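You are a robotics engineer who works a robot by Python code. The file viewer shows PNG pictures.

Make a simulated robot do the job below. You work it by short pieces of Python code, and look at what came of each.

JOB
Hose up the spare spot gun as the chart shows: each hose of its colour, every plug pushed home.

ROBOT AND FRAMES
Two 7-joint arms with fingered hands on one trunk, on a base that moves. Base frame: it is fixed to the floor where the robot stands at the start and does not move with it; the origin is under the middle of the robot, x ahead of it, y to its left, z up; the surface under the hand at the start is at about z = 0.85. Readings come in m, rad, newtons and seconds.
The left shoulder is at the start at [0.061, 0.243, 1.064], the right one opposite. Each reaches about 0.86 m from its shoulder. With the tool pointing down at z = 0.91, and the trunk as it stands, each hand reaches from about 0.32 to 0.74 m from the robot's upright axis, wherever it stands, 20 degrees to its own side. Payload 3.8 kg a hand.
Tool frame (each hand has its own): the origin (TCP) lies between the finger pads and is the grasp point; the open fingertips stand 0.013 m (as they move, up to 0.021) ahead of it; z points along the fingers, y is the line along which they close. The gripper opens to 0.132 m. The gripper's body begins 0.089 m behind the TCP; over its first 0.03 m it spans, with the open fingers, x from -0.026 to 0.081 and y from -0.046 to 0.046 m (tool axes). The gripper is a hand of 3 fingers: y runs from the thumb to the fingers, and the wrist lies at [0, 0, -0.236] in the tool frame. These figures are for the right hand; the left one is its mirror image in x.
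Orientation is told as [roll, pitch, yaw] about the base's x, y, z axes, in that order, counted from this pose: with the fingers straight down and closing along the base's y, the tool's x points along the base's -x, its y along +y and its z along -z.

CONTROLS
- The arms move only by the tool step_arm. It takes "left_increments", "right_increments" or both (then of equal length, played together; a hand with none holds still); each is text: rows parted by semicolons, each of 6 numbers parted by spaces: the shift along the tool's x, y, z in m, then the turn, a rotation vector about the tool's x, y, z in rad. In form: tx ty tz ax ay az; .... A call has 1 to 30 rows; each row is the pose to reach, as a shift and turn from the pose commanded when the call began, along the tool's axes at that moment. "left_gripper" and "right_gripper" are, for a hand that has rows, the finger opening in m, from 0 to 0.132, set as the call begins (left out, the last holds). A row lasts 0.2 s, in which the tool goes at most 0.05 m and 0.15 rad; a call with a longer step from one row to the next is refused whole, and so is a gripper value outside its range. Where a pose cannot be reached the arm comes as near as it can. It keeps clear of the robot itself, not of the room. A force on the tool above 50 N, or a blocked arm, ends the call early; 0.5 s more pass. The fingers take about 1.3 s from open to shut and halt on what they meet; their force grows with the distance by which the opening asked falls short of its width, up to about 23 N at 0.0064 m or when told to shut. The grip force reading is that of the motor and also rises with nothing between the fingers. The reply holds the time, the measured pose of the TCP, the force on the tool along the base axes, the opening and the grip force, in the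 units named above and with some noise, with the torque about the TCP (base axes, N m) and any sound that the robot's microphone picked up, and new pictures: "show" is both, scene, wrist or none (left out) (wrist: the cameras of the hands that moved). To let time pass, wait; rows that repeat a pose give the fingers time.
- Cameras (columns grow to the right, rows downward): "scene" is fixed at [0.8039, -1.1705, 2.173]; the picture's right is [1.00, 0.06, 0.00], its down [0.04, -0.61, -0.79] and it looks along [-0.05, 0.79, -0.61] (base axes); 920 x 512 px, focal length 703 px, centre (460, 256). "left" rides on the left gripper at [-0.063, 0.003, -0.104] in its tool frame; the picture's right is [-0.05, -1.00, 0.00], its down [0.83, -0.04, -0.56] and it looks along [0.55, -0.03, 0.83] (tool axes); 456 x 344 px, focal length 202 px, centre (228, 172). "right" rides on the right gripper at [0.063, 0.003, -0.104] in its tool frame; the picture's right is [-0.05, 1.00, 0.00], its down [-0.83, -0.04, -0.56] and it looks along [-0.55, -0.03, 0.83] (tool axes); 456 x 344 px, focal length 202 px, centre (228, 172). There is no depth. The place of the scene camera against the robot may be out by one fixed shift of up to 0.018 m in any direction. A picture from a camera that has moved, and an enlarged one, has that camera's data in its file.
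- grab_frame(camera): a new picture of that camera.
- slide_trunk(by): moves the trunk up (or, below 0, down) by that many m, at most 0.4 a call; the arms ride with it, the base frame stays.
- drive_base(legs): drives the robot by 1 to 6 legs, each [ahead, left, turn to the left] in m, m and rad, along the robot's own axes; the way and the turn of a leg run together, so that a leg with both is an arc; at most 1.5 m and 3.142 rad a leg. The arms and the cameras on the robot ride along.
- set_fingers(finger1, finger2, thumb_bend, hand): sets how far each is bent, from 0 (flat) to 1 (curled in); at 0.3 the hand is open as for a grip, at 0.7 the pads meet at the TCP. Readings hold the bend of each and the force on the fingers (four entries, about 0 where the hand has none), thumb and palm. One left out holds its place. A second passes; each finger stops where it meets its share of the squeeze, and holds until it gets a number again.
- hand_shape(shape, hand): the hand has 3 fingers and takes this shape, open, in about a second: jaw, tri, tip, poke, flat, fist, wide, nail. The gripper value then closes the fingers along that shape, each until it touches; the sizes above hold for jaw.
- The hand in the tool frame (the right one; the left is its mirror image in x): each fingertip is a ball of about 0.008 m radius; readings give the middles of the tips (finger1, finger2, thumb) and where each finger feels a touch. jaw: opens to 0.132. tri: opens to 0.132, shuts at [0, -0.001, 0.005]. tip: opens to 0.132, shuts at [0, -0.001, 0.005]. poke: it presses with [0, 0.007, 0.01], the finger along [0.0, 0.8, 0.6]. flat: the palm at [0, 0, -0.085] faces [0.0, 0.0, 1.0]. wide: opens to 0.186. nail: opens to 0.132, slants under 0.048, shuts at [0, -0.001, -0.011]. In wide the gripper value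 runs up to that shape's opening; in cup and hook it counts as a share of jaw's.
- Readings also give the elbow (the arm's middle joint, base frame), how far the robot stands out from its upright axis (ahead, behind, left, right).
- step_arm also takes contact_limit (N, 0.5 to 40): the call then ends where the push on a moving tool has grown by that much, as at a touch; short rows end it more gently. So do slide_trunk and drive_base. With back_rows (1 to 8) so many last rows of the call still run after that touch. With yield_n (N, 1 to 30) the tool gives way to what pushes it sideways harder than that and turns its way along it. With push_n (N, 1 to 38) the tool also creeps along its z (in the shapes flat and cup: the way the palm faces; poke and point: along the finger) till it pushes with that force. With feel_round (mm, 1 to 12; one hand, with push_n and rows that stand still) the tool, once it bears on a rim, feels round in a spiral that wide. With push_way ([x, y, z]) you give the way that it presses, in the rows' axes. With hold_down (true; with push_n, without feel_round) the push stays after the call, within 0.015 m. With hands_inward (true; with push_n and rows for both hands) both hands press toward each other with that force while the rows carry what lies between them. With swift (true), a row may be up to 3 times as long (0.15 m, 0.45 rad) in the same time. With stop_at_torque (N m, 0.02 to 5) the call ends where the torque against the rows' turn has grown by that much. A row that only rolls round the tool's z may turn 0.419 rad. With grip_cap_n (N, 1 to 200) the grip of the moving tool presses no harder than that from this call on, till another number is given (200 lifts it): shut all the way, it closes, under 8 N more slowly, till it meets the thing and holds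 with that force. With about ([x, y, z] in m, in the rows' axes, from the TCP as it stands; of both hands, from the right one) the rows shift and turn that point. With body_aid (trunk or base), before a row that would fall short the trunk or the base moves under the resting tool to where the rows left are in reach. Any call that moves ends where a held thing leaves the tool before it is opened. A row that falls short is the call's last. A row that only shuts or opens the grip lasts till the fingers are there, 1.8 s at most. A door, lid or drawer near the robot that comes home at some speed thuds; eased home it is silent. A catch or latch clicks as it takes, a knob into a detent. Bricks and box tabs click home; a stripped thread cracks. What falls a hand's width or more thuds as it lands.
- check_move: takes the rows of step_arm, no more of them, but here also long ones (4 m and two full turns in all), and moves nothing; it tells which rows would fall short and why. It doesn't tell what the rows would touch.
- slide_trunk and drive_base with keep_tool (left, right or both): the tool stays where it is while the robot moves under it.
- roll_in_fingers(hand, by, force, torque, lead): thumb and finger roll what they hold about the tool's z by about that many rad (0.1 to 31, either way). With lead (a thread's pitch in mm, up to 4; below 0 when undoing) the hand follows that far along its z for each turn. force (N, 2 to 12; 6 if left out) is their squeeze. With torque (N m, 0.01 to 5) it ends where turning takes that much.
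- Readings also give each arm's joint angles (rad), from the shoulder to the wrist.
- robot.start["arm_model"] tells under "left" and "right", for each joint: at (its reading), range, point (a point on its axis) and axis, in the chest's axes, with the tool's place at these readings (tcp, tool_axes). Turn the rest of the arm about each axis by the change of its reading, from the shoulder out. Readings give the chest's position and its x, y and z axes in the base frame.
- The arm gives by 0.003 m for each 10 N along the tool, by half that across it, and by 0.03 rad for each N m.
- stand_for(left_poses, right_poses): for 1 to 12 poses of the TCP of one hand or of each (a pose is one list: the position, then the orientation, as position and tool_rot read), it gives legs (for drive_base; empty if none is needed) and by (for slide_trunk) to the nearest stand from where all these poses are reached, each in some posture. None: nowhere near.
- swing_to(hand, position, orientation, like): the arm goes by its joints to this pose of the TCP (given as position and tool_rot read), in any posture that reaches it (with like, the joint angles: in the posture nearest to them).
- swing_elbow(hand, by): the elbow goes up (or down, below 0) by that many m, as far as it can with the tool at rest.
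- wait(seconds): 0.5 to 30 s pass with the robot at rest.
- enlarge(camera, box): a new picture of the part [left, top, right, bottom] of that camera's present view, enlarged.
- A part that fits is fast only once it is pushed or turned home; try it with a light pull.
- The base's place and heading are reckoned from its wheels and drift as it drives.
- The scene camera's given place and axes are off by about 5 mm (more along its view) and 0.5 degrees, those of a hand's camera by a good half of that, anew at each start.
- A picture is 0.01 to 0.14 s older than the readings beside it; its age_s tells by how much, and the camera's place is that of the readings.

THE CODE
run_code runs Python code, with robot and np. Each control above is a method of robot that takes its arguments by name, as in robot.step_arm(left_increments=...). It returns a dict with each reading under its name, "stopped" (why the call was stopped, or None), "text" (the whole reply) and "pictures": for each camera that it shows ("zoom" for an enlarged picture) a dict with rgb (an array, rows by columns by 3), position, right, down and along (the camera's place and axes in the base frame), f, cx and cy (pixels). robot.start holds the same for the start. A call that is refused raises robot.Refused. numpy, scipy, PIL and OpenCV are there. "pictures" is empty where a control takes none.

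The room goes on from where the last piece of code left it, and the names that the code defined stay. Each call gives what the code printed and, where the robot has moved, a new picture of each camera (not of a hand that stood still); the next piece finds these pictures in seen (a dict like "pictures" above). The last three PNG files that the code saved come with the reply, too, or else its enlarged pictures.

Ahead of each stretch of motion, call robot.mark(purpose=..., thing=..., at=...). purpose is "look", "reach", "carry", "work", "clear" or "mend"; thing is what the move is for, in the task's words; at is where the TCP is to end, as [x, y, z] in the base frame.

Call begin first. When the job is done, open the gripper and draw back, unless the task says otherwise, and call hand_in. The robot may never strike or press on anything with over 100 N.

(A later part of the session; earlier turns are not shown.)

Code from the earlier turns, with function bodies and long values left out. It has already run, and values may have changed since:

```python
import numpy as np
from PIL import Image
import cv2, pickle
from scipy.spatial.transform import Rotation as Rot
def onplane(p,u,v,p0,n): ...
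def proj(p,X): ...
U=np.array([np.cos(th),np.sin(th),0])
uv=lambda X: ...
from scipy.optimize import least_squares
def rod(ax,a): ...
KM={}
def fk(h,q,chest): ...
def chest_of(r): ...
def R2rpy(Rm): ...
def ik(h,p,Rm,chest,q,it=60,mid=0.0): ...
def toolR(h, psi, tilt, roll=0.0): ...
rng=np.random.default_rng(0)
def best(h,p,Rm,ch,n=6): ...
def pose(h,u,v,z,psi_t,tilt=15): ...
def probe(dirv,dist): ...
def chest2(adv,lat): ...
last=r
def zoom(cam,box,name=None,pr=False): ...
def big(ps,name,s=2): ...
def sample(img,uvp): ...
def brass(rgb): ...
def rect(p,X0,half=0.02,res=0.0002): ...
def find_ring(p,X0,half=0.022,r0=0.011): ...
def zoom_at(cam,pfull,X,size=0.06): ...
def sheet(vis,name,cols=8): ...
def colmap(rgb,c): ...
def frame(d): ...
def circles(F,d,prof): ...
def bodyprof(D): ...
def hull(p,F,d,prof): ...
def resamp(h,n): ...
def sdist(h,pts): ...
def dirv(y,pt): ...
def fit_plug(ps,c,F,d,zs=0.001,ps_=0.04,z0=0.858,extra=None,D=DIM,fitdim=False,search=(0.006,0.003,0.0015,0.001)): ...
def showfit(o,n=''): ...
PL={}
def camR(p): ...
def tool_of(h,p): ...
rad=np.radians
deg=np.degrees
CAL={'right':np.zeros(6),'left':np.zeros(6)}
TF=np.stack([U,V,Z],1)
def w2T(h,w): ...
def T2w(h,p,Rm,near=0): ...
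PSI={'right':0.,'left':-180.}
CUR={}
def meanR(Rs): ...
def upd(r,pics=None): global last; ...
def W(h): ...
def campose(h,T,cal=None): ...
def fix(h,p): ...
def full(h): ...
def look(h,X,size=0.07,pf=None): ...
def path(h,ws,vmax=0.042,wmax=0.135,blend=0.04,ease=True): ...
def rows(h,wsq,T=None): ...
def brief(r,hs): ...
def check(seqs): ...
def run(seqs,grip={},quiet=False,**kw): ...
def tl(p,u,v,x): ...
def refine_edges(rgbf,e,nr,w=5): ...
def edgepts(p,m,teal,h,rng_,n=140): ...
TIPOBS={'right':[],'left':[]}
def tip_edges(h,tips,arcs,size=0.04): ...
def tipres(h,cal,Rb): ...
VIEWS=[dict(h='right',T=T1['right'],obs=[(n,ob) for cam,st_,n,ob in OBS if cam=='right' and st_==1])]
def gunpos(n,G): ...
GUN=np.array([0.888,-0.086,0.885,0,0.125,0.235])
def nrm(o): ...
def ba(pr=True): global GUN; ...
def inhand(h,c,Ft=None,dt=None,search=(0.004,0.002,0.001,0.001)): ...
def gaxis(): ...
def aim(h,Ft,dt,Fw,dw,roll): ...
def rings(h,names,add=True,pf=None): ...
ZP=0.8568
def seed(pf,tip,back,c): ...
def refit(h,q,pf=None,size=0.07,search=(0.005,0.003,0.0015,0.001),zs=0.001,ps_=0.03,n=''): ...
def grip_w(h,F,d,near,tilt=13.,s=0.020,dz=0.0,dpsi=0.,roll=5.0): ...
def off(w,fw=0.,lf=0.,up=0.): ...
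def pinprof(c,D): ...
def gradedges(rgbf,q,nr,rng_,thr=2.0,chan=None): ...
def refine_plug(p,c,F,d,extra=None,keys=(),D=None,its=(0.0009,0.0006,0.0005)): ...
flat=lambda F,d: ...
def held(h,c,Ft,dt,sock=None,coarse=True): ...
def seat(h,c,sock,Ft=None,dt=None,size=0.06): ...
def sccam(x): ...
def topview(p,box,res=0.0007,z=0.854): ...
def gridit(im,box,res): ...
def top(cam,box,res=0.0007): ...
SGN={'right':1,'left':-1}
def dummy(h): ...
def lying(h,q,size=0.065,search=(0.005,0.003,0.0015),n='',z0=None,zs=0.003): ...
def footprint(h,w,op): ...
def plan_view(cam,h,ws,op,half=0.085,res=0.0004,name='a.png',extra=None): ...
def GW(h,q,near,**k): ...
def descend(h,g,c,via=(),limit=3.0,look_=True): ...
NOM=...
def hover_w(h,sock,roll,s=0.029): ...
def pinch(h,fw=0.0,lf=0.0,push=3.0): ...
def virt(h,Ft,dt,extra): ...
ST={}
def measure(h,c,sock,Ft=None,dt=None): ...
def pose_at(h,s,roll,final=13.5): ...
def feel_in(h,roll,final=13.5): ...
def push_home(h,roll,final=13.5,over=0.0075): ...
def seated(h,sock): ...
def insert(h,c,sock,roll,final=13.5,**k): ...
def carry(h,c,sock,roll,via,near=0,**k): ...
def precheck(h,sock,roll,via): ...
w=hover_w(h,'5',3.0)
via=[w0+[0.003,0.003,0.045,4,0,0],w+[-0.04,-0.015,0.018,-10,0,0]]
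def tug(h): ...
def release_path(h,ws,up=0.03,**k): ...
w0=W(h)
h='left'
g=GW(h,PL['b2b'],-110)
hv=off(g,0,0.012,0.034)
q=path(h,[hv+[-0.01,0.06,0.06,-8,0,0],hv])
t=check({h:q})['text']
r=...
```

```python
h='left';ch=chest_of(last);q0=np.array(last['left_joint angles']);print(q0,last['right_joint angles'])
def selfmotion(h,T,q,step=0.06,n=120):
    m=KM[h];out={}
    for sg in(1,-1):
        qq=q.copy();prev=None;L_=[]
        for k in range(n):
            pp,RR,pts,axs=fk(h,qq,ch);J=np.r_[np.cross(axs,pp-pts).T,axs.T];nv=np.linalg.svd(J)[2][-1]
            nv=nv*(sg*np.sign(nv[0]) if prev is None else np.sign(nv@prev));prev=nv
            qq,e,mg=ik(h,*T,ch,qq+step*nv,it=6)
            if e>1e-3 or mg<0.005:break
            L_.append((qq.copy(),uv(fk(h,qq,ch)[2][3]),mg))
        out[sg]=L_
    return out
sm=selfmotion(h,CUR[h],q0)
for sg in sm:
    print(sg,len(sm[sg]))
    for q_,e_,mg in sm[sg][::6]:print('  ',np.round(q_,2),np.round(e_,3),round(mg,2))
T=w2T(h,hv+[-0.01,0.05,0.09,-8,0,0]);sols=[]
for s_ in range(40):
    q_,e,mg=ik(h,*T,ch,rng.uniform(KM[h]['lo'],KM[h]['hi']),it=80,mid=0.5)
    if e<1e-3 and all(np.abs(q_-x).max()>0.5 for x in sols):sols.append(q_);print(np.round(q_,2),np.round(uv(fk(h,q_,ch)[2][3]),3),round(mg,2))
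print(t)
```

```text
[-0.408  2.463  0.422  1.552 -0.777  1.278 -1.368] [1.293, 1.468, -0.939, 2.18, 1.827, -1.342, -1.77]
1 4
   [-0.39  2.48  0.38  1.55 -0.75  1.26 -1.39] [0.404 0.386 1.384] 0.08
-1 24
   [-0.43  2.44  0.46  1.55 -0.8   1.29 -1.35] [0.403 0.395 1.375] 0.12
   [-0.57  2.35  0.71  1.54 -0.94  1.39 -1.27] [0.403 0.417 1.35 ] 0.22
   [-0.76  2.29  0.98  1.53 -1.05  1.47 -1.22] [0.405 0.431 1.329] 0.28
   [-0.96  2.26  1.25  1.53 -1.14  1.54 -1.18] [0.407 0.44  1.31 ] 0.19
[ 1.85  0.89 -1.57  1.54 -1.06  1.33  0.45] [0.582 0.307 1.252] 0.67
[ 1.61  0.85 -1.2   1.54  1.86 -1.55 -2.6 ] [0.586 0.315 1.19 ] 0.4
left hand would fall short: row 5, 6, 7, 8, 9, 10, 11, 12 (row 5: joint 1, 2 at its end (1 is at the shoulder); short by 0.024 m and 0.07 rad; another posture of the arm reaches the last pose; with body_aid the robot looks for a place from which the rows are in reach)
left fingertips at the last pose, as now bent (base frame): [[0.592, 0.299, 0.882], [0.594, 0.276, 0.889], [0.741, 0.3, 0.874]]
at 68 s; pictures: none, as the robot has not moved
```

```python
qa=np.array([1.85,0.89,-1.57,1.54,-1.06,1.33,0.45])
for tw in([0.70,0.04,0.97,-116,15,-5],[0.68,0.15,1.0,-125,15,-5],[0.66,0.25,1.02,-140,12,-5]):
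  T=w2T(h,tw);qb,e,mg=ik(h,*T,ch,qa,it=30)
  for qq in [qb]+[x[0] for sg in(1,-1) for x in selfmotion(h,T,qb,0.1,8)[sg][3::4]]:
    P_=[];E_=[];Wr=[]
    for t_ in np.linspace(0,1,21):
        p_,R_,pts,_=fk(h,q0+(qq-q0)*t_,ch);P_.append(uv(p_));E_.append(uv(pts[3]));Wr.append(uv(pts[5]))
    P_=np.array(P_);dv=P_[-1]-P_[0];tt=np.clip((P_-P_[0])@dv/(dv@dv),0,1);dev=np.linalg.norm(P_-P_[0]-tt[:,None]*dv,axis=1).max()
    print(tw[:4],np.round(qq,2),'dev %.2f'%dev,'u',np.round([P_[:,0].min(),P_[:,0].max()],2),'v',np.round([P_[:,1].min(),P_[:,1].max()],2),'z',np.round([P_[:,2].min(),P_[:,2].max()],2),'elbow',np.round(E_[-1],2))
def chain(h,q,ws):
    w0=T2w(h,*fk(h,q,ch)[:2],ws[0][3])
    for w in ws:
        w=np.array(w,float);mm=9;ee=0
        for t_ in np.linspace(0.1,1,10):
            q,e,mg=ik(h,*w2T(h,w0+(w-w0)*t_),ch,q,it=25,mid=0.15);mm=min(mm,mg);ee=max(ee,e)
        w0=w;print(np.round(w,2),np.round(q,2),'margin %.2f err %.4f'%(mm,ee),'elbow',np.round(uv(fk(h,q,ch)[2][3]),2))
    return q
hw=lambda s,ro:hover_w(h,s,ro,0.0)
chain(h,qa,[g,hw('2',-5),[.636,.088,.85,-165,15,-5],hw('4',-8),[.705,.2,.85,-149,15,-5],hw('6',-20),hw('D',-10),hw('H',-15),[.52,-.05,.85,-100,15,-5],hw('C',-5),hw('B',-5),[.62,.21,.85,31,15,-5],hw('1',-5),hw('A',-5)])
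```

```text
[0.7, 0.04, 0.97, -116] [ 1.85  0.95 -1.58  1.65 -1.07  1.28  0.53] dev 0.10 u [0.66 0.72] v [0.04 0.44] z [0.96 1.09] elbow [0.57 0.32 1.26]
[0.7, 0.04, 0.97, -116] [ 2.03  0.93 -1.85  1.65 -0.91  1.15  0.44] dev 0.10 u [0.66 0.72] v [0.04 0.44] z [0.96 1.09] elbow [0.57 0.31 1.3 ]
[0.7, 0.04, 0.97, -116] [ 2.19  0.87 -2.09  1.64 -0.71  1.03  0.31] dev 0.09 u [0.66 0.72] v [0.04 0.44] z [0.96 1.09] elbow [0.56 0.28 1.33]
[0.7, 0.04, 0.97, -116] [ 1.66  0.93 -1.31  1.65 -1.22  1.44  0.61] dev 0.10 u [0.65 0.71] v [0.04 0.45] z [0.96 1.09] elbow [0.58 0.33 1.21]
[0.7, 0.04, 0.97, -116] [ 1.49  0.87 -1.04  1.64 -1.37  1.61  0.65] dev 0.11 u [0.65 0.71] v [0.04 0.45] z [0.95 1.09] elbow [0.58 0.33 1.16]
[0.68, 0.15, 1.0, -125] [ 1.83  1.23 -1.56  1.75 -1.05  1.43  0.23] dev 0.10 u [0.64 0.69] v [0.15 0.44] z [0.99 1.1 ] elbow [0.52 0.4  1.27]
[0.68, 0.15, 1.0, -125] [ 2.04  1.21 -1.85  1.75 -0.93  1.31  0.15] dev 0.10 u [0.65 0.69] v [0.15 0.44] z [0.98 1.1 ] elbow [0.52 0.38 1.31]
[0.68, 0.15, 1.0, -125] [ 2.22  1.16 -2.12  1.74 -0.79  1.19  0.04] dev 0.10 u [0.65 0.69] v [0.15 0.44] z [0.98 1.1 ] elbow [0.51 0.36 1.34]
[0.68, 0.15, 1.0, -125] [ 1.63  1.21 -1.27  1.75 -1.15  1.56  0.3 ] dev 0.10 u [0.64 0.69] v [0.15 0.44] z [0.99 1.1 ] elbow [0.52 0.4  1.23]
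[0.68, 0.15, 1.0, -125] [ 1.44  1.15 -0.98  1.74 -1.26  1.71  0.35] dev 0.10 u [0.63 0.69] v [0.15 0.44] z [0.99 1.1 ] elbow [0.53 0.4  1.19]
[0.66, 0.25, 1.02, -140] [ 1.83  1.44 -1.55  1.8  -1.11  1.57 -0.16] dev 0.12 u [0.62 0.69] v [0.25 0.45] z [1.01 1.1 ] elbow [0.47 0.44 1.28]
[0.66, 0.25, 1.02, -140] [ 2.05  1.43 -1.85  1.79 -1.03  1.47 -0.22] dev 0.12 u [0.63 0.69] v [0.25 0.45] z [1.  1.1] elbow [0.47 0.43 1.31]
[0.66, 0.25, 1.02, -140] [ 2.27  1.38 -2.15  1.79 -0.94  1.36 -0.29] dev 0.12 u [0.63 0.69] v [0.25 0.46] z [0.99 1.1 ] elbow [0.46 0.41 1.34]
[0.66, 0.25, 1.02, -140] [ 1.61  1.42 -1.25  1.79 -1.18  1.68 -0.11] dev 0.11 u [0.62 0.69] v [0.25 0.44] z [1.01 1.1 ] elbow [0.47 0.45 1.25]
[0.66, 0.25, 1.02, -140] [ 1.4   1.37 -0.95  1.79 -1.25  1.8  -0.07] dev 0.11 u [0.62 0.69] v [0.25 0.44] z [1.01 1.1 ] elbow [0.48 0.45 1.21]
[   0.72   -0.01    0.85 -110.62   15.     -5.  ] [ 1.62  0.71 -1.55  1.46 -1.28  1.16  0.65] margin 0.70 err 0.0000 elbow [0.6  0.27 1.17]
[ 0.87  0.06  0.88 -3.17 11.25 -5.  ] [ 1.67  0.71 -1.55  1.18 -1.51  1.11  2.35] margin 0.65 err 0.0000 elbow [0.6  0.27 1.18]
[   0.64    0.09    0.85 -165.     15.     -5.  ] [ 1.56  0.91 -1.54  1.79 -1.38  1.37 -0.15] margin 0.64 err 0.0000 elbow [0.57 0.34 1.17]
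[ 0.87 -0.06  0.88 -3.19 11.42 -8.  ] [ 1.74  0.43 -1.58  0.96 -1.44  1.09  2.42] margin 0.59 err 0.0000 elbow [0.61 0.18 1.18]
[   0.7     0.2     0.85 -149.     15.     -5.  ] [ 1.49  1.08 -1.5   1.52 -1.31  1.4  -0.32] margin 0.61 err 0.0000 elbow [0.54 0.39 1.17]
[  0.87  -0.18   0.88  -3.36  12.12 -20.  ] [ 1.75  0.15 -1.57  0.6  -1.24  0.97  2.29] margin 0.55 err 0.0000 elbow [0.6  0.09 1.16]
[  0.87  -0.05   1.01  -3.21  11.53 -10.  ] [ 1.97  0.56 -1.64  1.04 -1.21  1.17  2.38] margin 0.60 err 0.0000 elbow [0.61 0.2  1.26]
[  0.87  -0.05   1.12  -3.27  11.82 -15.  ] [ 2.11  0.6  -1.62  0.94 -1.04  1.29  2.29] margin 0.63 err 0.0000 elbow [0.59 0.2  1.31]
[   0.52   -0.05    0.85 -100.     15.     -5.  ] [ 1.65  0.75 -1.64  2.21 -1.73  0.98  1.65] margin 0.30 err 0.0000 elbow [0.6  0.28 1.18]
[ 0.87  0.01  1.01 -3.17 11.25 -5.  ] [ 1.9   0.67 -1.53  1.13 -1.37  1.29  2.37] margin 0.35 err 0.0000 elbow [0.6  0.24 1.25]
[ 0.87  0.1   1.01 -3.17 11.25 -5.  ] [ 1.89  0.87 -1.61  1.24 -1.31  1.24  2.26] margin 0.64 err 0.0000 elbow [0.58 0.3  1.26]
[ 0.62  0.21  0.85 31.   15.   -5.  ] [ 0.44  0.8  -0.3   2.34 -2.42  1.95  2.97] margin 0.00 err 0.0192 elbow [0.38 0.4  0.95]
[ 0.87  0.12  0.88 -3.17 11.25 -5.  ] [ 1.35  0.76 -0.99  1.23 -1.87  1.39  2.23] margin 0.07 err 0.0000 elbow [0.58 0.31 1.11]
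[ 0.87  0.17  1.01 -3.17 11.25 -5.  ] [ 1.73  1.   -1.37  1.26 -1.45  1.36  2.16] margin 0.62 err 0.0000 elbow [0.57 0.35 1.23]
at 68 s; pictures: none, as the robot has not moved
```

```python
h='left'
r=robot.hand_shape(shape='nail',hand=h);upd(r)
tw=[0.715,0.02,0.965,-113,15,-5];T=w2T(h,tw);qb,e,mg=ik(h,*T,ch,qa,it=30)
r=robot.swing_to(hand=h,position=[float(x) for x in T[0]],orientation=[float(x) for x in R2rpy(T[1])],like=[float(x) for x in qb]);PSI[h]=-113;upd(r,robot.grab_frame(camera=h)['pictures']);brief(r,[h]);print(r['left_joint angles'])
rings('left','345678DEF');
q=path(h,[hv]);q=np.r_[q,q[-1:]];t=check({h:q})['text'];print(t[:22])
if t.startswith('every'):
    r=run({h:q},{h:0.024});print(r['left_fingertips'],r['left_joint angles'])
    vis=tip_edges('left',r['left_fingertips'],[(-70,60),(-60,60),(120,240)])
    sheet(vis,'a.png',3)
    rings('left','34678EF')
```

```text
t=73.6 left w= [   0.714     0.0204    0.9649 -113.1355   15.1982   -5.241 ] F(uvz) [-0.4  0.3 -0.1] width 0.132 grip 0.1 fing [0.0, 0.1, 0.0, 0.1, 0.0, 0.0]
[1.848, 0.878, -1.599, 1.566, -1.061, 1.267, 0.565]
every row is in reach

t=75.1 left w= [   0.7307   -0.0196    0.8821 -110.5081   14.8647   -4.9854] F(uvz) [-0.2 -0.5 -0.3] width 0.0524 grip 0.1 fing [0.0, 0.0, 0.2, 0.1, 0.1, 0.1]
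   >> None ["left joints allow a turn about the tool's z of: [3.665, -2.967]"]
[[-0.0117, 0.0288, -0.01], [0.0121, 0.0302, -0.0105], [0.0004, -0.0408, -0.0001]] [1.74, 0.693, -1.641, 1.412, -1.147, 1.148, 0.6]
at 76 s; pictures: scene, left, a.png
```

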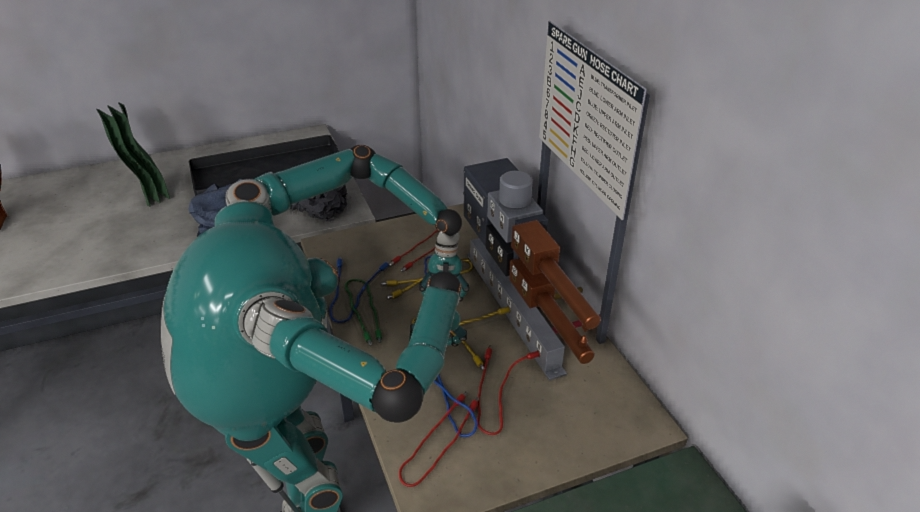

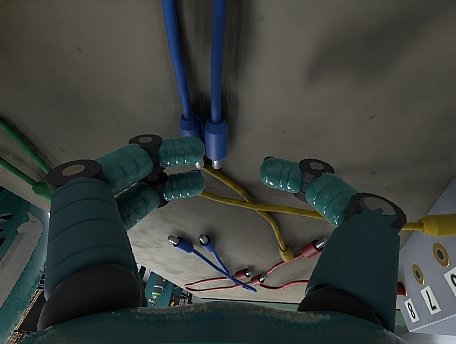

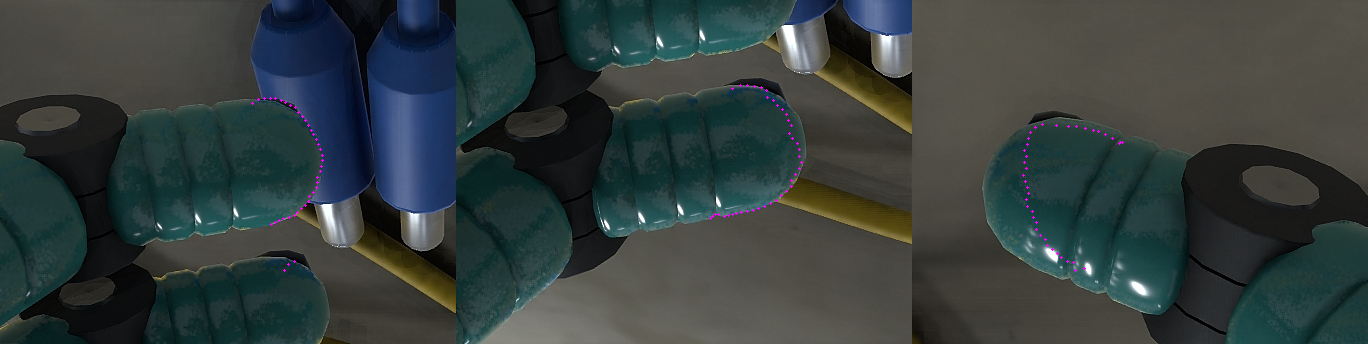

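```python
TIPOBS['left']=[]
h='left';pf=full(h);vis=[];ob=[]
for n,(u,v) in {'6':(441,254),'7':(418,275)}.items():
    X=onplane(pf,u,v,gunpos(n,GUN),U);print(n,TF.T@(X-gunpos(n,GUN)),proj(pf,gunpos(n,GUN)))
    o=find_ring(look(h,X,0.05,pf),X,half=0.022,r0=0.01)
    if o:print(TF.T@(o['X']-gunpos(n,GUN)),o['r'],o['q']);vis.append(cv2.resize(o['vis'],(344,344)));ob.append((n,o))
tv=tip_edges('left',[[-0.0119,0.0200,-0.0108],[0.0121,0.0204,-0.0108],[0.0003,-0.0212,-0.0123]],[(-70,60),(-60,60),(120,240)])
Image.fromarray(np.concatenate(tv+vis,1)).save('a.png')
o=least_squares(lambda x:np.r_[tipres('left',x[:6],0.0076)/0.0003/3,x[:3]/0.003,x[3:6]/0.005],np.zeros(6),loss='soft_l1');print(o.x,np.std(tipres('left',o.x[:6],0.0076)))
Image.fromarray(pf['rgb']).save('b.png')
```

```text
6 [ 0.     -0.0026 -0.0061] [446.2774 259.7985]
[-0.     -0.0038 -0.006 ] 0.010500399659313797 0.9
7 [ 0.     -0.0048 -0.0055] [422.1119 279.0858]
[-0.     -0.0044 -0.006 ] 0.010449449968107162 0.8666666666666667
[ 0.0076  0.0012  0.0122  0.0004  0.032  -0.0001] 0.0009231496389076894
at 76 s; pictures: b.png
```

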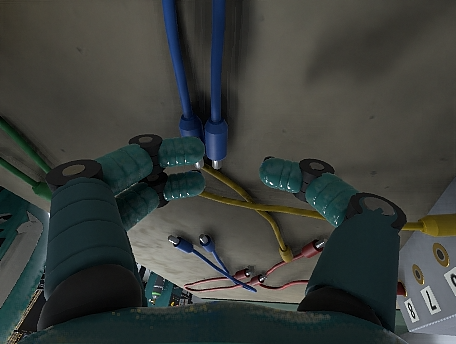

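```python
TIPOBS['left']=[]
r=robot.wait(seconds=0.5);upd(r,robot.grab_frame(camera=h)['pictures']);brief(r,[h]);print(r['left_fingertips'],r['left_bend'])
tv=tip_edges('left',r['left_fingertips'],[(-70,60),(-60,60),(120,240)])
sheet(tv,'c.png',3)
o=least_squares(lambda x:np.r_[tipres('left',x[:6],0.0076)/0.0003/3,x[:3]/0.003,x[3:6]/0.005],np.zeros(6),loss='soft_l1');print(o.x,np.std(tipres('left',o.x[:6],0.0076)))
```

```text
t=76.1 left w= [   0.7306   -0.0198    0.8822 -110.5386   14.901    -4.9557] F(uvz) [ 0.8 -0.2 -0.4] width 0.025 grip 0.1 fing [0.1, 0.0, 0.1, 0.1, 0.1, 0.0]
   >> None ['left_mean force: [0.32, 0.35, -0.19]', 'right_mean force: [0.02, 0.21, -0.23]']
[[-0.012, 0.0186, -0.0114], [0.0118, 0.0187, -0.0106], [-0.0004, -0.0225, -0.0125]] [0.69, 0.69, 0.5]
[-0.0019 -0.0007 -0.0062 -0.0005 -0.0001 -0.0022] 0.0002655577739129828
at 76 s; pictures: scene, left, c.png
```

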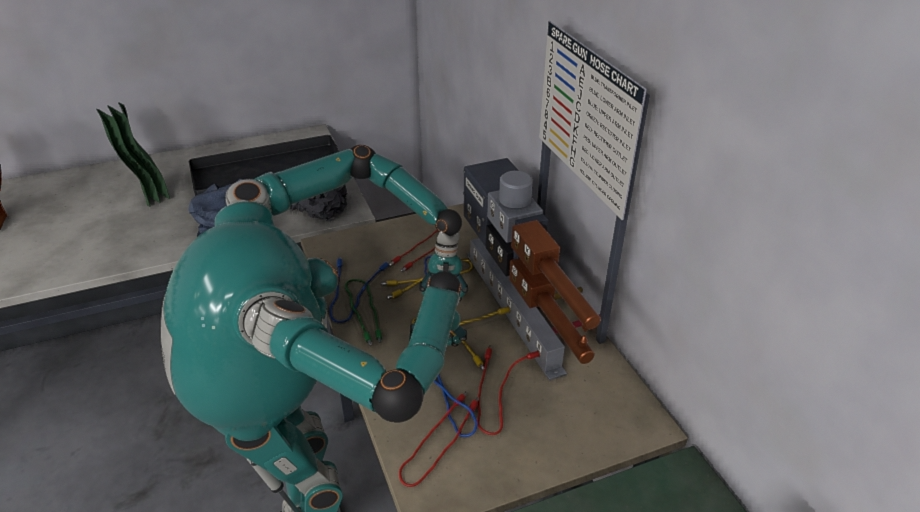

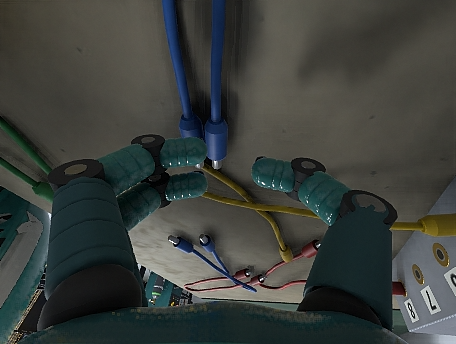

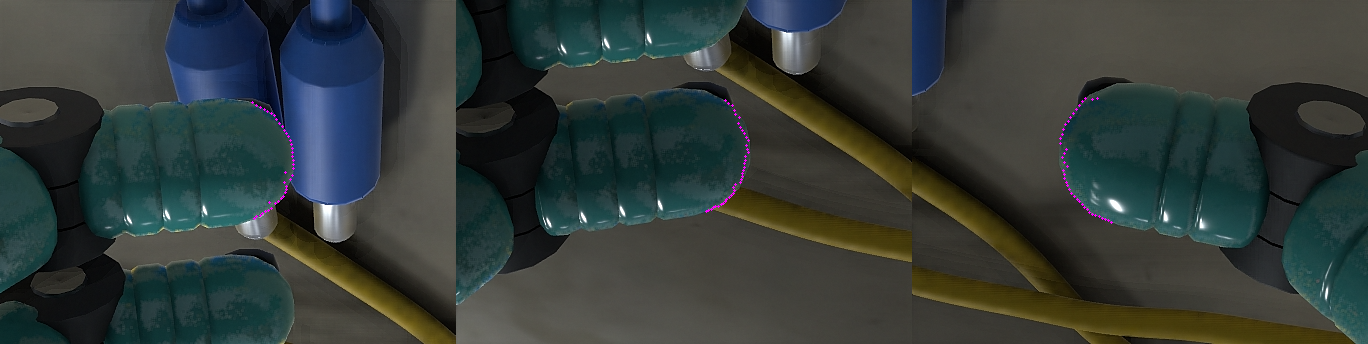

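```python
CAL['left']=o.x.copy();rings('left','67');ba()
o1=lying(h,PL['b2b'],n='b2b',search=(0.004,0.002,0.001));o2=lying(h,PL['b2a'],n='b2a',search=(0.003,0.002,0.001))
g0=GW(h,PL['b2b'],-110);g=off(g0,0,0.038)+[0,0,0,7,0,0];print(g0,g)
plan_view(h,h,[off(g0,0,0.010),g],0.024,extra=o1['vis'][0],name='a.png')
```

```text
ring 6 off(vz mm) [3.7 1. ] r 0.0103 q 0.92
  ring 7 off(vz mm) [4.4 1. ] r 0.0102 q 0.86
GUN [ 0.8894 -0.0866  0.8844  0.0001  0.1251  0.235 ] +- [0.0006 0.0005 0.0008 0.0025 0.0002 0.002 ] 
R [-0.0023 -0.0012  0.0025 -0.0033 -0.0026  0.0053] +- [0.0004 0.0004 0.0008 0.0012 0.0011 0.0023] 
L [-0.0007 -0.0006 -0.0043  0.0015  0.0004  0.0002] +- [0.0008 0.0006 0.0012 0.0042 0.0033 0.003 ] chi2 13.6 313
b2b F uvz [ 0.7148 -0.0351  0.8559] yaw_t -109.7 pitch -2.4 (103, 47, 21, 'sd z 0.3 pitch 0.3')
b2a F uvz [ 0.6999 -0.0299  0.8565] yaw_t -104.6 pitch 1.1 (59, 30, 22, 'sd z 0.3 pitch 0.3')
[   0.7195   -0.0172    0.8498 -109.6942   15.       -5.    ] [   0.7553   -0.03      0.8498 -102.6942   15.       -5.    ]
at 76 s; pictures: a.png
```

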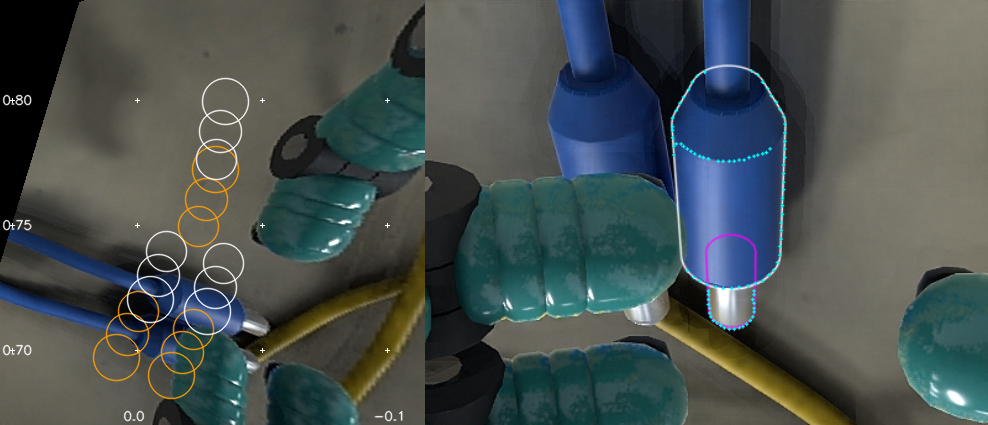

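```python
def rake(h,g0,c,prof,dpsi=0.,limit=4.0,side=1):
    """prof: (sideways, up) in mm from the plain grip pose g0; the last entry is the end"""
    Lt=prof[-1][0];w0=W(h);mk=lambda l,u:off(g0,0,side*l/1000,u/1000)+[0,0,0,dpsi*np.clip((l-prof[0][0])/max(Lt-prof[0][0],1e-6),0,1),0,0]
    a=mk(*prof[0]);n=max(1,int(np.ceil(np.linalg.norm((a-w0)[:3])/0.006)))
    q=[w0+(a-w0)*np.r_[[min(1,(i+1)/n*1.6)]*2,(i+1)/n,[min(1,(i+1)/n*1.6)]*3] for i in range(n)]+[mk(*p_) for p_ in prof[1:]]+[mk(Lt,u) for u in(0.3,-1,-2.2,-3.2)]
    r=run({h:q},contact_limit=limit);print('   off plan (uvz mm)',np.round((W(h)-mk(Lt,0))[:3]*1000,1))
    y=0.004*side*(1 if h=='left' else -1)
    o=held(h,c,np.array([-0.019*SGN[h],y,-0.002]),np.array([-0.966*SGN[h],0,0.259]))
    print('   s=%.1f'%(1000*(o['Ft']-[0,0,-0.0125])@o['dt']));big(o['vis'],'a.png',1);return o
o=rake(h,g0,'b',[(8,17),(8.5,14.2),(11,13),(15,11.3),(19.5,9.4),(24,7.6),(28.5,6),(32.5,4),(36,2.2),(39,1.3)],dpsi=7)
```

```text
t=79.6 left w= [   0.756    -0.0299    0.8503 -102.749    14.9623   -4.598 ] F(uvz) [-0.7 -0.7  2.6] width 0.0235 grip 0.0 fing [2.3, 0.0, 0.0, 0.1, 0.1, 0.1]
   >> None ['left_touch: [[-0.0154, 0.015, -0.0025], -, -]', "left joints allow a turn about the tool's z of: [3.665, -2.967]"]
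   off plan (uvz mm) [-0.2  0.4  0.5]
held F uvz [ 0.7492 -0.0478  0.8556] yaw_t -99.5 pitch -0.9 (119, 39, 15, 'sd z 0.2 pitch 0.2')
   in tool [ 0.0196  0.0031 -0.    ] tilt 15.6 yaw -3.3
   s=22.0
at 80 s; pictures: scene, left, a.png
```

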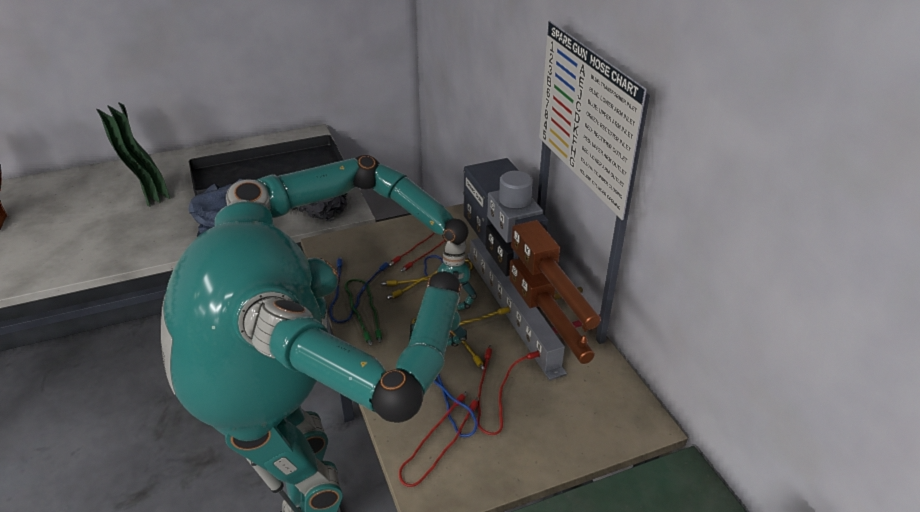

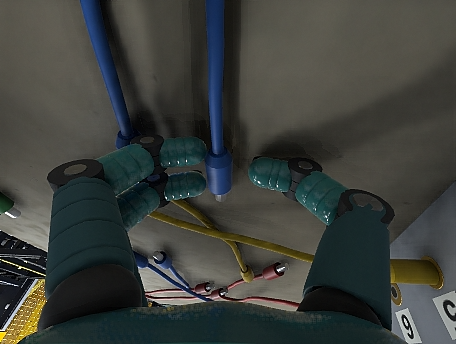

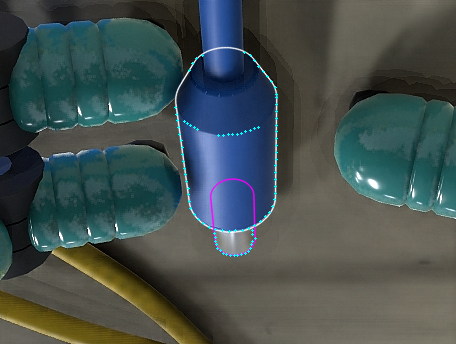

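```python
def ba_quick(h):
    vs=[v for v in VIEWS if v['h']==h][-3:]
    def res(x):
        out=[x[:3]/.005,x[3:6]/.005];t=tipres(h,x[:6],0.0076);out.append(t/0.0006*np.sqrt(6/len(t)))
        for i,vw in enumerate(vs):
            e=x[6+6*i:12+6*i];T=(vw['T'][0]+e[:3],Rot.from_rotvec(e[3:]).as_matrix()@vw['T'][1]);out+=[e[:3]/.0007,e[3:]/.0015]
            c=dict(campose(h,T,x[:6]),f=1,cx=0,cy=0)
            for n,o in vw['obs']:
                X=gunpos(n,GUN);D_=np.linalg.norm(X-c['position']);out.append((proj(c,X)-nrm(o))*D_/(0.00012+0.0004*D_))
        return np.concatenate(out)
    o=least_squares(res,np.r_[CAL[h],np.zeros(6*len(vs))],x_scale=1e-3,method='lm');CAL[h]=o.x[:6];print('CAL',CAL[h],'view',o.x[-6:])
ba_quick('left')
h='left';w0=W(h);w=hover_w(h,'2',-3.0);print(w)
via=[w0+[0.003,0.003,0.04,6,0,0],w+[-0.035,-0.015,0.014,-18,0,0]]
if precheck(h,'2',-3.0,via) and pinch(h,0.0007) and carry(h,'b','2',-3.0,via):
    rings(h,'24',pf=dummy(h));ba_quick(h);insert(h,'b','2',-3.0)
```

```text
CAL [-0.0009 -0.0007 -0.0046  0.0007  0.0005  0.0003] view [-0.     -0.0001  0.0001 -0.     -0.0001 -0.    ]
[ 0.8397  0.0613  0.88   -3.1497 11.1377 -3.    ]
every row is in reach
t=81.2 left w= [   0.7564   -0.0298    0.8499 -102.7008   14.9198   -4.5417] F(uvz) [0.6 0.4 1. ] width 0.0099 grip 16.3 fing [6.8, 6.3, 0.0, 0.0, 12.8, 0.0]
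   >> None ['left_mean force: [-0.7, -0.17, 1.35]', 'left_touch: [[-0.0101, 0.0073, -0.0106], [0.0101, 0.007, -0.0082], [0.001, -0.0083, -0.0115]]', 'right_mean force: [-0.06, -0.13, -0.14]', "left joints allow a turn about the tool's z of: [3.665, -2.967]"]
t=84.5 left w= [ 0.8399  0.0611  0.8794 -2.9925 10.8298 -2.9394] F(uvz) [ 0.5 -0.   0.1] width 0.0098 grip 16.3 fing [6.0, 6.8, 0.0, 0.0, 12.7, 0.1]
   >> None ['left_touch: [[-0.0084, 0.0069, -0.0123], [0.0105, 0.0066, -0.0072], [0.0007, -0.0081, -0.0104]]', "left joints allow a turn about the tool's z of: [5.411, -0.873]"]
  ring 2 off(vz mm) [ 1.2 -0.8] r 0.0103 q 0.91
CAL [-0.001  -0.0007 -0.0049 -0.0004  0.001   0.0005] view [ 0.0006 -0.0008  0.0004  0.0001 -0.0001 -0.0002]
held F uvz [0.8594 0.0628 0.884 ] yaw_t 2.4 pitch -6.0 (59, 37, 21, 'sd z 0.3 pitch 0.3')
   in tool [ 0.0199 -0.0025 -0.0011] tilt 16.5 yaw -5.6
   ring off(vz mm) [ 1.  -0.6] r 0.01027 q 0.91
   tip-socket (uvz mm) [-14.1  -0.9  -1.5]
t=86.7 left w= [ 0.8618  0.0628  0.877  -5.4646 16.8897 -3.1501] F(uvz) [-3.  -0.6  0.4] width 0.0097 grip 19.5 fing [6.9, 6.8, 0.1, 0.0, 13.1, 0.0]
   >> None ['left_touch: [[-0.009, 0.0067, -0.0114], [0.0098, 0.0061, -0.0068], [0.001, -0.0076, -0.012]]', "left joints allow a turn about the tool's z of: [5.411, -0.524]"]
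   body 8.6 mm from the ring
t=88.3 left w= [ 0.8735  0.0631  0.8761 -5.4383 16.6869 -3.1562] F(uvz) [-11.4  -0.2  -0.3] width 0.0093 grip 23.0 fing [11.5, 11.5, 0.0, 0.0, 21.8, 0.1]
   >> None ['left_touch: [[-0.0096, 0.0069, -0.0127], [0.0098, 0.0071, -0.0069], [0.0021, -0.0076, -0.0085]]', "left joints allow a turn about the tool's z of: [5.411, -0.698]", 'heard: snap']
t=89.2 left w= [ 0.8731  0.0629  0.8763 -5.5014 16.9979 -3.2346] F(uvz) [ 2.2 -1.7 -2. ] width 0.0081 grip 22.5 fing [9.5, 11.1, 0.0, 0.0, 19.5, 0.1]
   >> None ['left_mean force: [2.9, -0.52, -2.63]', 'left_touch: [[-0.0095, 0.0075, -0.0119], [0.0094, 0.0069, -0.006], [0.0021, -0.0079, -0.0091]]', 'right_mean force: [-0.36, -0.18, 0.33]', "left joints allow a turn about the tool's z of: [5.411, -0.873]"]
   pull 2.4 N, hand came back 0.4 mm
RESULT True
at 89 s; pictures: scene, left, a.png
```

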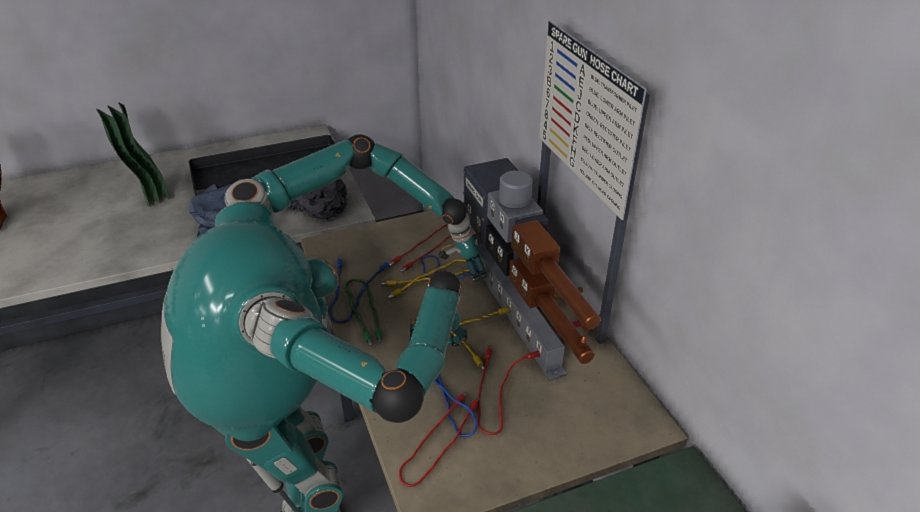

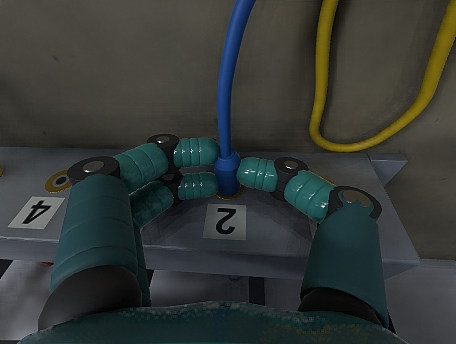

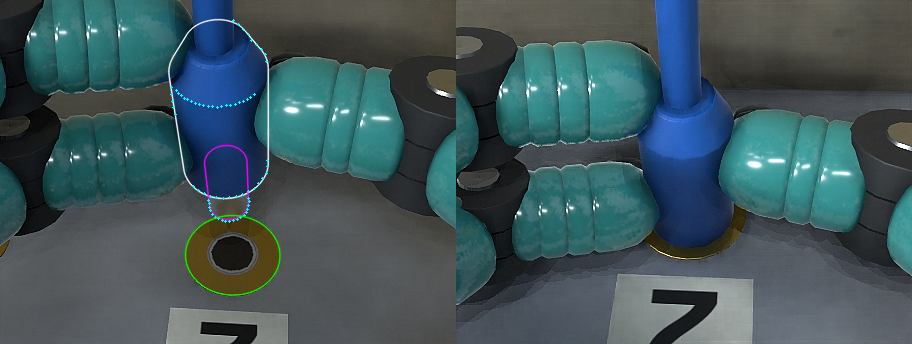

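```python
def release_path(h,ws,up=0.03,**k):
    w0=W(h);Ft=ST['o']['Ft'];sh=TF.T@(CUR[h][1][:,1]*(Ft[1]*0.4));w1=w0+np.r_[sh,0,0,0]
    k.setdefault('blend',0.03);pre=np.array([0.0015,0,0,0,0,0])
    return np.r_[[w1+pre]*3,path(h,[w1+[-0.008,0,up,0,1,0]]+[np.array(w,float)+[0.003,0,0,0,0,0] for w in ws],**k)]
def leave(h,sock,ws,thing=None,at=None,op=0.024,n0=6,**k):
    q=release_path(h,ws,**k);t=check({h:q})['text']
    if not t.startswith('every'):print(t);return False
    robot.mark(purpose='clear',thing='plug in socket '+sock,at=list(w2T(h,q[-1])[0])) if thing is None else robot.mark(purpose='reach',thing=thing,at=list(w2T(h,at if at is not None else q[-1])[0]))
    r=run({h:q},{h:op});return not r['stopped']
h='left';q_=PL['y1b'];q_['F']=np.r_[q_['F'][:2],ZP]+0.002*U
g0=GW(h,q_,-165);hv=off(g0,0,0.006,0.036);w0=W(h)
if leave(h,'2',[w0+[-0.08,0.0,0.085,-25,0,0],hv+[0.02,0,0.04,15,0,0],hv],'yellow hose plug for socket 4',g0):
    o=lying(h,q_,n='y1b',search=(0.008,0.005,0.003,0.0015),size=0.08);g0=GW(h,q_,-165);print(g0)
    plan_view(h,h,[off(g0,0,0.004),off(g0,0,0.010)],0.024,extra=o['vis'][0])
```

```text
t=94.8 left w= [   0.6407    0.0839    0.8849 -164.9871   15.0001   -5.0314] F(uvz) [0.  0.5 0.4] width 0.0244 grip 0.0 fing [0.0, 0.1, 0.0, 0.0, 0.0, 0.1]
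   >> None ["left joints allow a turn about the tool's z of: [2.793, -3.665]"]
y1b F uvz [0.6181 0.086  0.8564] yaw_t -157.8 pitch 0.2 (130, 48, 14, 'sd z 0.3 pitch 0.3')
[   0.6345    0.0945    0.8498 -157.8392   15.       -5.    ]
at 95 s; pictures: scene, left, a.png
```

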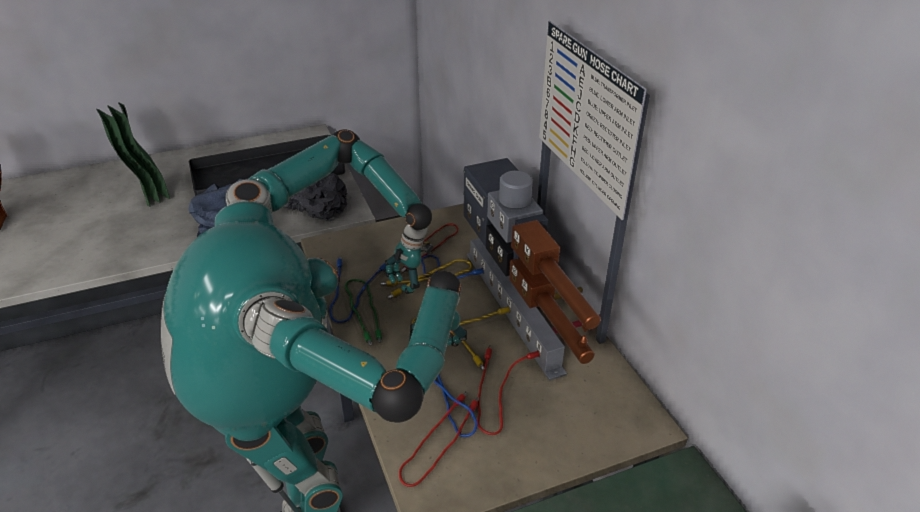

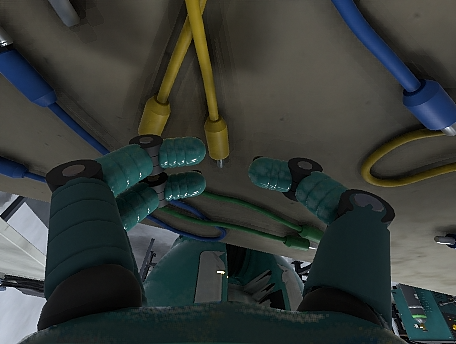

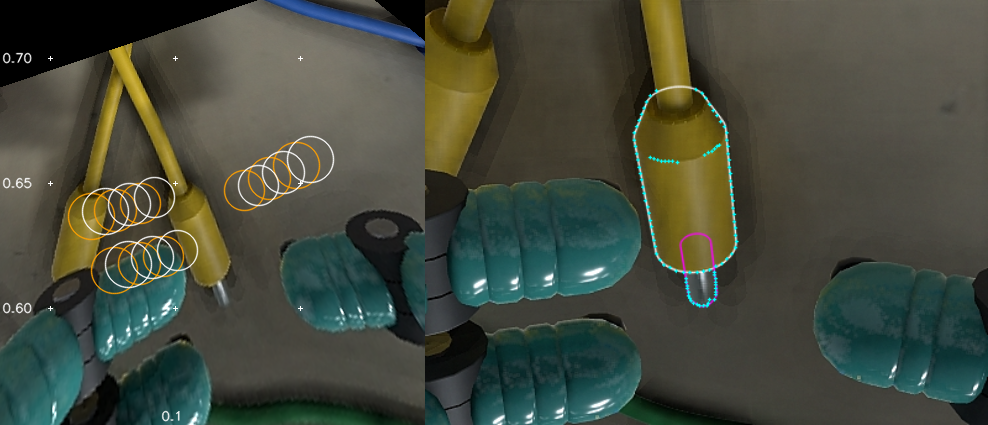

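```python
o=rake(h,g0,'y',[(3,10),(5,7),(9,5),(13,3),(16,1.4)],dpsi=4)
def sOK(o):
    s=(o['Ft']-[0,0,-0.0125])@o['dt'];return abs(s-0.0207)<0.004 and o['Ft'][2]<0.0018 and abs(o['Ft'][1])<0.008,float(np.clip(s-0.0207,-0.003,0.003))
ok,fw=sOK(o)
w0=W(h);w=hover_w(h,'4',-6.0)
via=[w0+[0.008,-0.008,0.055,10,0,0],[0.72,-0.02,0.92,-75,14,-6],w+[-0.04,0.002,0.016,-15,0,0]]
if ok and precheck(h,'4',-6.0,via) and pinch(h,fw) and carry(h,'y','4',-6.0,via):insert(h,'y','4',-6.0)
```

```text
t=98.0 left w= [   0.6397    0.0813    0.85   -154.076    15.0386   -5.1448] F(uvz) [0.5 0.1 2.4] width 0.0249 grip 0.1 fing [0.6, 0.4, 0.0, 0.0, 1.4, 0.1]
   >> None ['left_touch: [-, [0.0108, 0.0125, -0.0082], [-0.0052, -0.0228, -0.0041]]', "left joints allow a turn about the tool's z of: [2.967, -3.491]"]
   off plan (uvz mm) [-0.8  1.6  0.2]
held F uvz [0.6215 0.0776 0.8567] yaw_t -154.5 pitch -0.3 (109, 34, 12, 'sd z 0.2 pitch 0.3')
   in tool [ 0.019   0.0052 -0.0014] tilt 15.4 yaw 0.4
   s=21.3
every row is in reach
t=99.1 left w= [   0.6383    0.0814    0.8498 -154.0204   14.9717   -5.255 ] F(uvz) [-0.5  0.5  0.9] width 0.0147 grip 22.5 fing [4.0, 0.0, 0.0, 0.0, 1.9, 0.1]
   >> None ['left_mean force: [-0.97, 0.86, 3.06]', 'left_touch: [[-0.0123, 0.0082, -0.0076], -, [-0.0008, -0.0066, -0.0108]]', 'right_mean force: [0.17, 0.34, 0.3]', "left joints allow a turn about the tool's z of: [2.967, -3.491]"]
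t=104.0 left w= [ 0.8405 -0.0584  0.8792 -2.929  11.4928 -5.7726] F(uvz) [ 0.4 -0.1  0.1] width 0.0099 grip 16.3 fing [7.9, 4.6, 0.0, 0.0, 12.3, 0.1]
   >> None ['left_touch: [[-0.0084, 0.0072, -0.0114], [0.0108, 0.0081, -0.0045], [-0.0004, -0.0086, -0.0097]]', "left joints allow a turn about the tool's z of: [5.585, -0.524]"]
held F uvz [ 0.8595 -0.0592  0.8819] yaw_t -4.9 pitch -7.6 (66, 29, 17, 'sd z 0.3 pitch 0.3')
   in tool [0.0192 0.0001 0.0012] tilt 19.3 yaw 1.2
   ring off(vz mm) [ 0.7 -0.2] r 0.01022 q 1.00
   tip-socket (uvz mm) [-14.1  -4.7  -4.4]
MEASURE doubtful
RESULT False
at 104 s; pictures: scene, left, a.png
```

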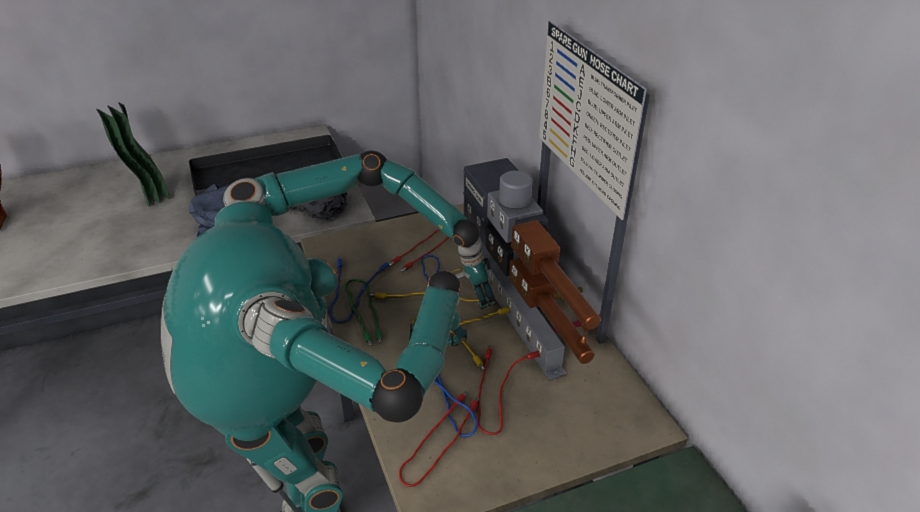

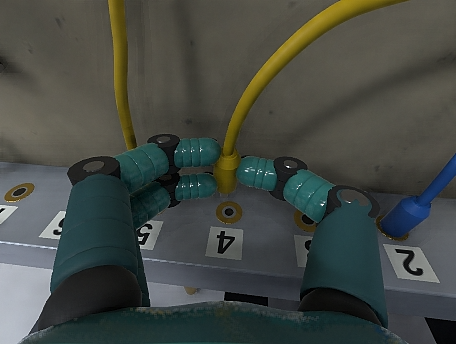

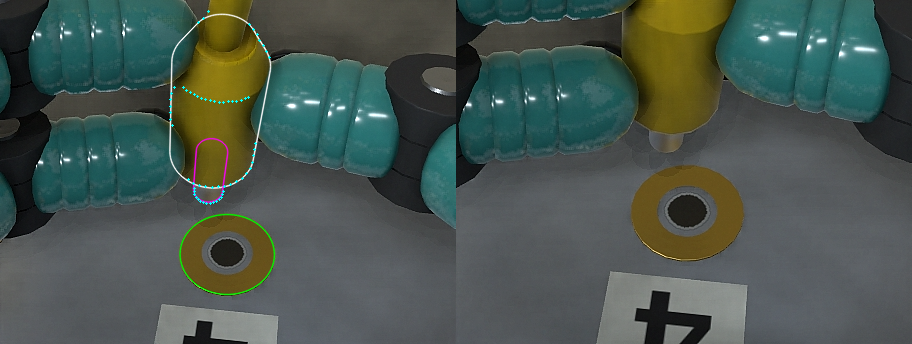

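```python
def measure(h,c,sock,Ft=None,dt=None):
    o=held(h,c,NOM[h][0] if Ft is None else Ft,NOM[h][1] if dt is None else dt,sock);ST.update(o=o,vis=[o['vis'][0]])
    e=TF.T@(o['F']+0.016*o['d']-o['S']);t=deg(np.arcsin(o['dt'][2]))
    return o['rms'][0]>35 and o['rms'][1]>10 and np.abs(o['Ft']-NOM[h][0]).max()<0.006 and -1<t<28 and np.abs(e[1:]).max()<0.014 and e[0]<-0.004
def feel_in(h,roll,final=13.5):
    o=ST['o'];s0=(o['S']-o['F'])@gaxis();w0=W(h)
    ss=[max(0.0205,s0-0.005),0.019,0.0165,0.014,0.0115,0.009,0.007];q=np.array([pose_at(h,s,roll,final) for s in ss])
    n=int(max(rad(np.linalg.norm((q[0]-w0)[3:]))/0.06,np.linalg.norm((q[0]-w0)[1:3])/0.003))
    q=np.array([w0+(q[0]-w0)*(i+1)/(n+1) for i in range(n)]+list(q))
    r=run({h:q},contact_limit=9.0);dpt=(W(h)-q[-1])[0];ST['s']=0.007-dpt;print('   body %.1f mm from the ring'%(ST['s']*1000))
    return ST['s']<0.011
insert(h,'y','4',-6.0,Ft=ST['o']['Ft'],dt=ST['o']['dt'])
```

```text
held F uvz [ 0.8595 -0.0592  0.8819] yaw_t -5.1 pitch -7.7 (67, 29, 17, 'sd z 0.3 pitch 0.3')
   in tool [0.0191 0.0001 0.0012] tilt 19.4 yaw 1.3
   ring off(vz mm) [ 0.6 -0.2] r 0.01022 q 1.00
   tip-socket (uvz mm) [-14.1  -4.6  -4.5]
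t=106.7 left w= [ 0.8626 -0.0567  0.879   1.1497 19.2718 -6.4011] F(uvz) [-4.4  0.7  0.5] width 0.0098 grip 23.4 fing [11.5, 8.4, 0.1, 0.1, 18.8, 0.0]
   >> None ['left_touch: [[-0.009, 0.0064, -0.0101], [0.0079, 0.008, -0.0048], [0.0009, -0.0073, -0.0098]]', "left joints allow a turn about the tool's z of: [5.76, -0.524]"]
   body 8.4 mm from the ring
t=108.3 left w= [ 0.8737 -0.0571  0.8787  1.1902 19.0393 -6.2218] F(uvz) [-15.4   2.5  -0.1] width 0.0094 grip 22.7 fing [13.2, 8.3, 0.0, 0.1, 21.1, 0.0]
   >> None ['left_touch: [[-0.0087, 0.007, -0.0111], [0.0093, 0.0084, -0.0047], [0.0009, -0.007, -0.0078]]', "left joints allow a turn about the tool's z of: [5.585, -0.349]", 'heard: snap']
t=109.2 left w= [ 0.8735 -0.0565  0.8788  1.2214 19.4352 -6.4213] F(uvz) [ 2.3 -2.1 -2.7] width 0.0087 grip 23.0 fing [11.9, 7.8, 0.0, 0.1, 16.0, 0.0]
   >> None ['left_mean force: [3.07, -0.48, -1.89]', 'left_touch: [[-0.0086, 0.0073, -0.0094], [0.0104, 0.008, -0.0051], [-0.0002, -0.007, -0.0088]]', 'right_mean force: [0.34, 0.19, -0.49]', "left joints allow a turn about the tool's z of: [5.585, -0.349]"]
   pull 2.6 N, hand came back 0.2 mm
RESULT True
at 109 s; pictures: scene, left, a.png
```

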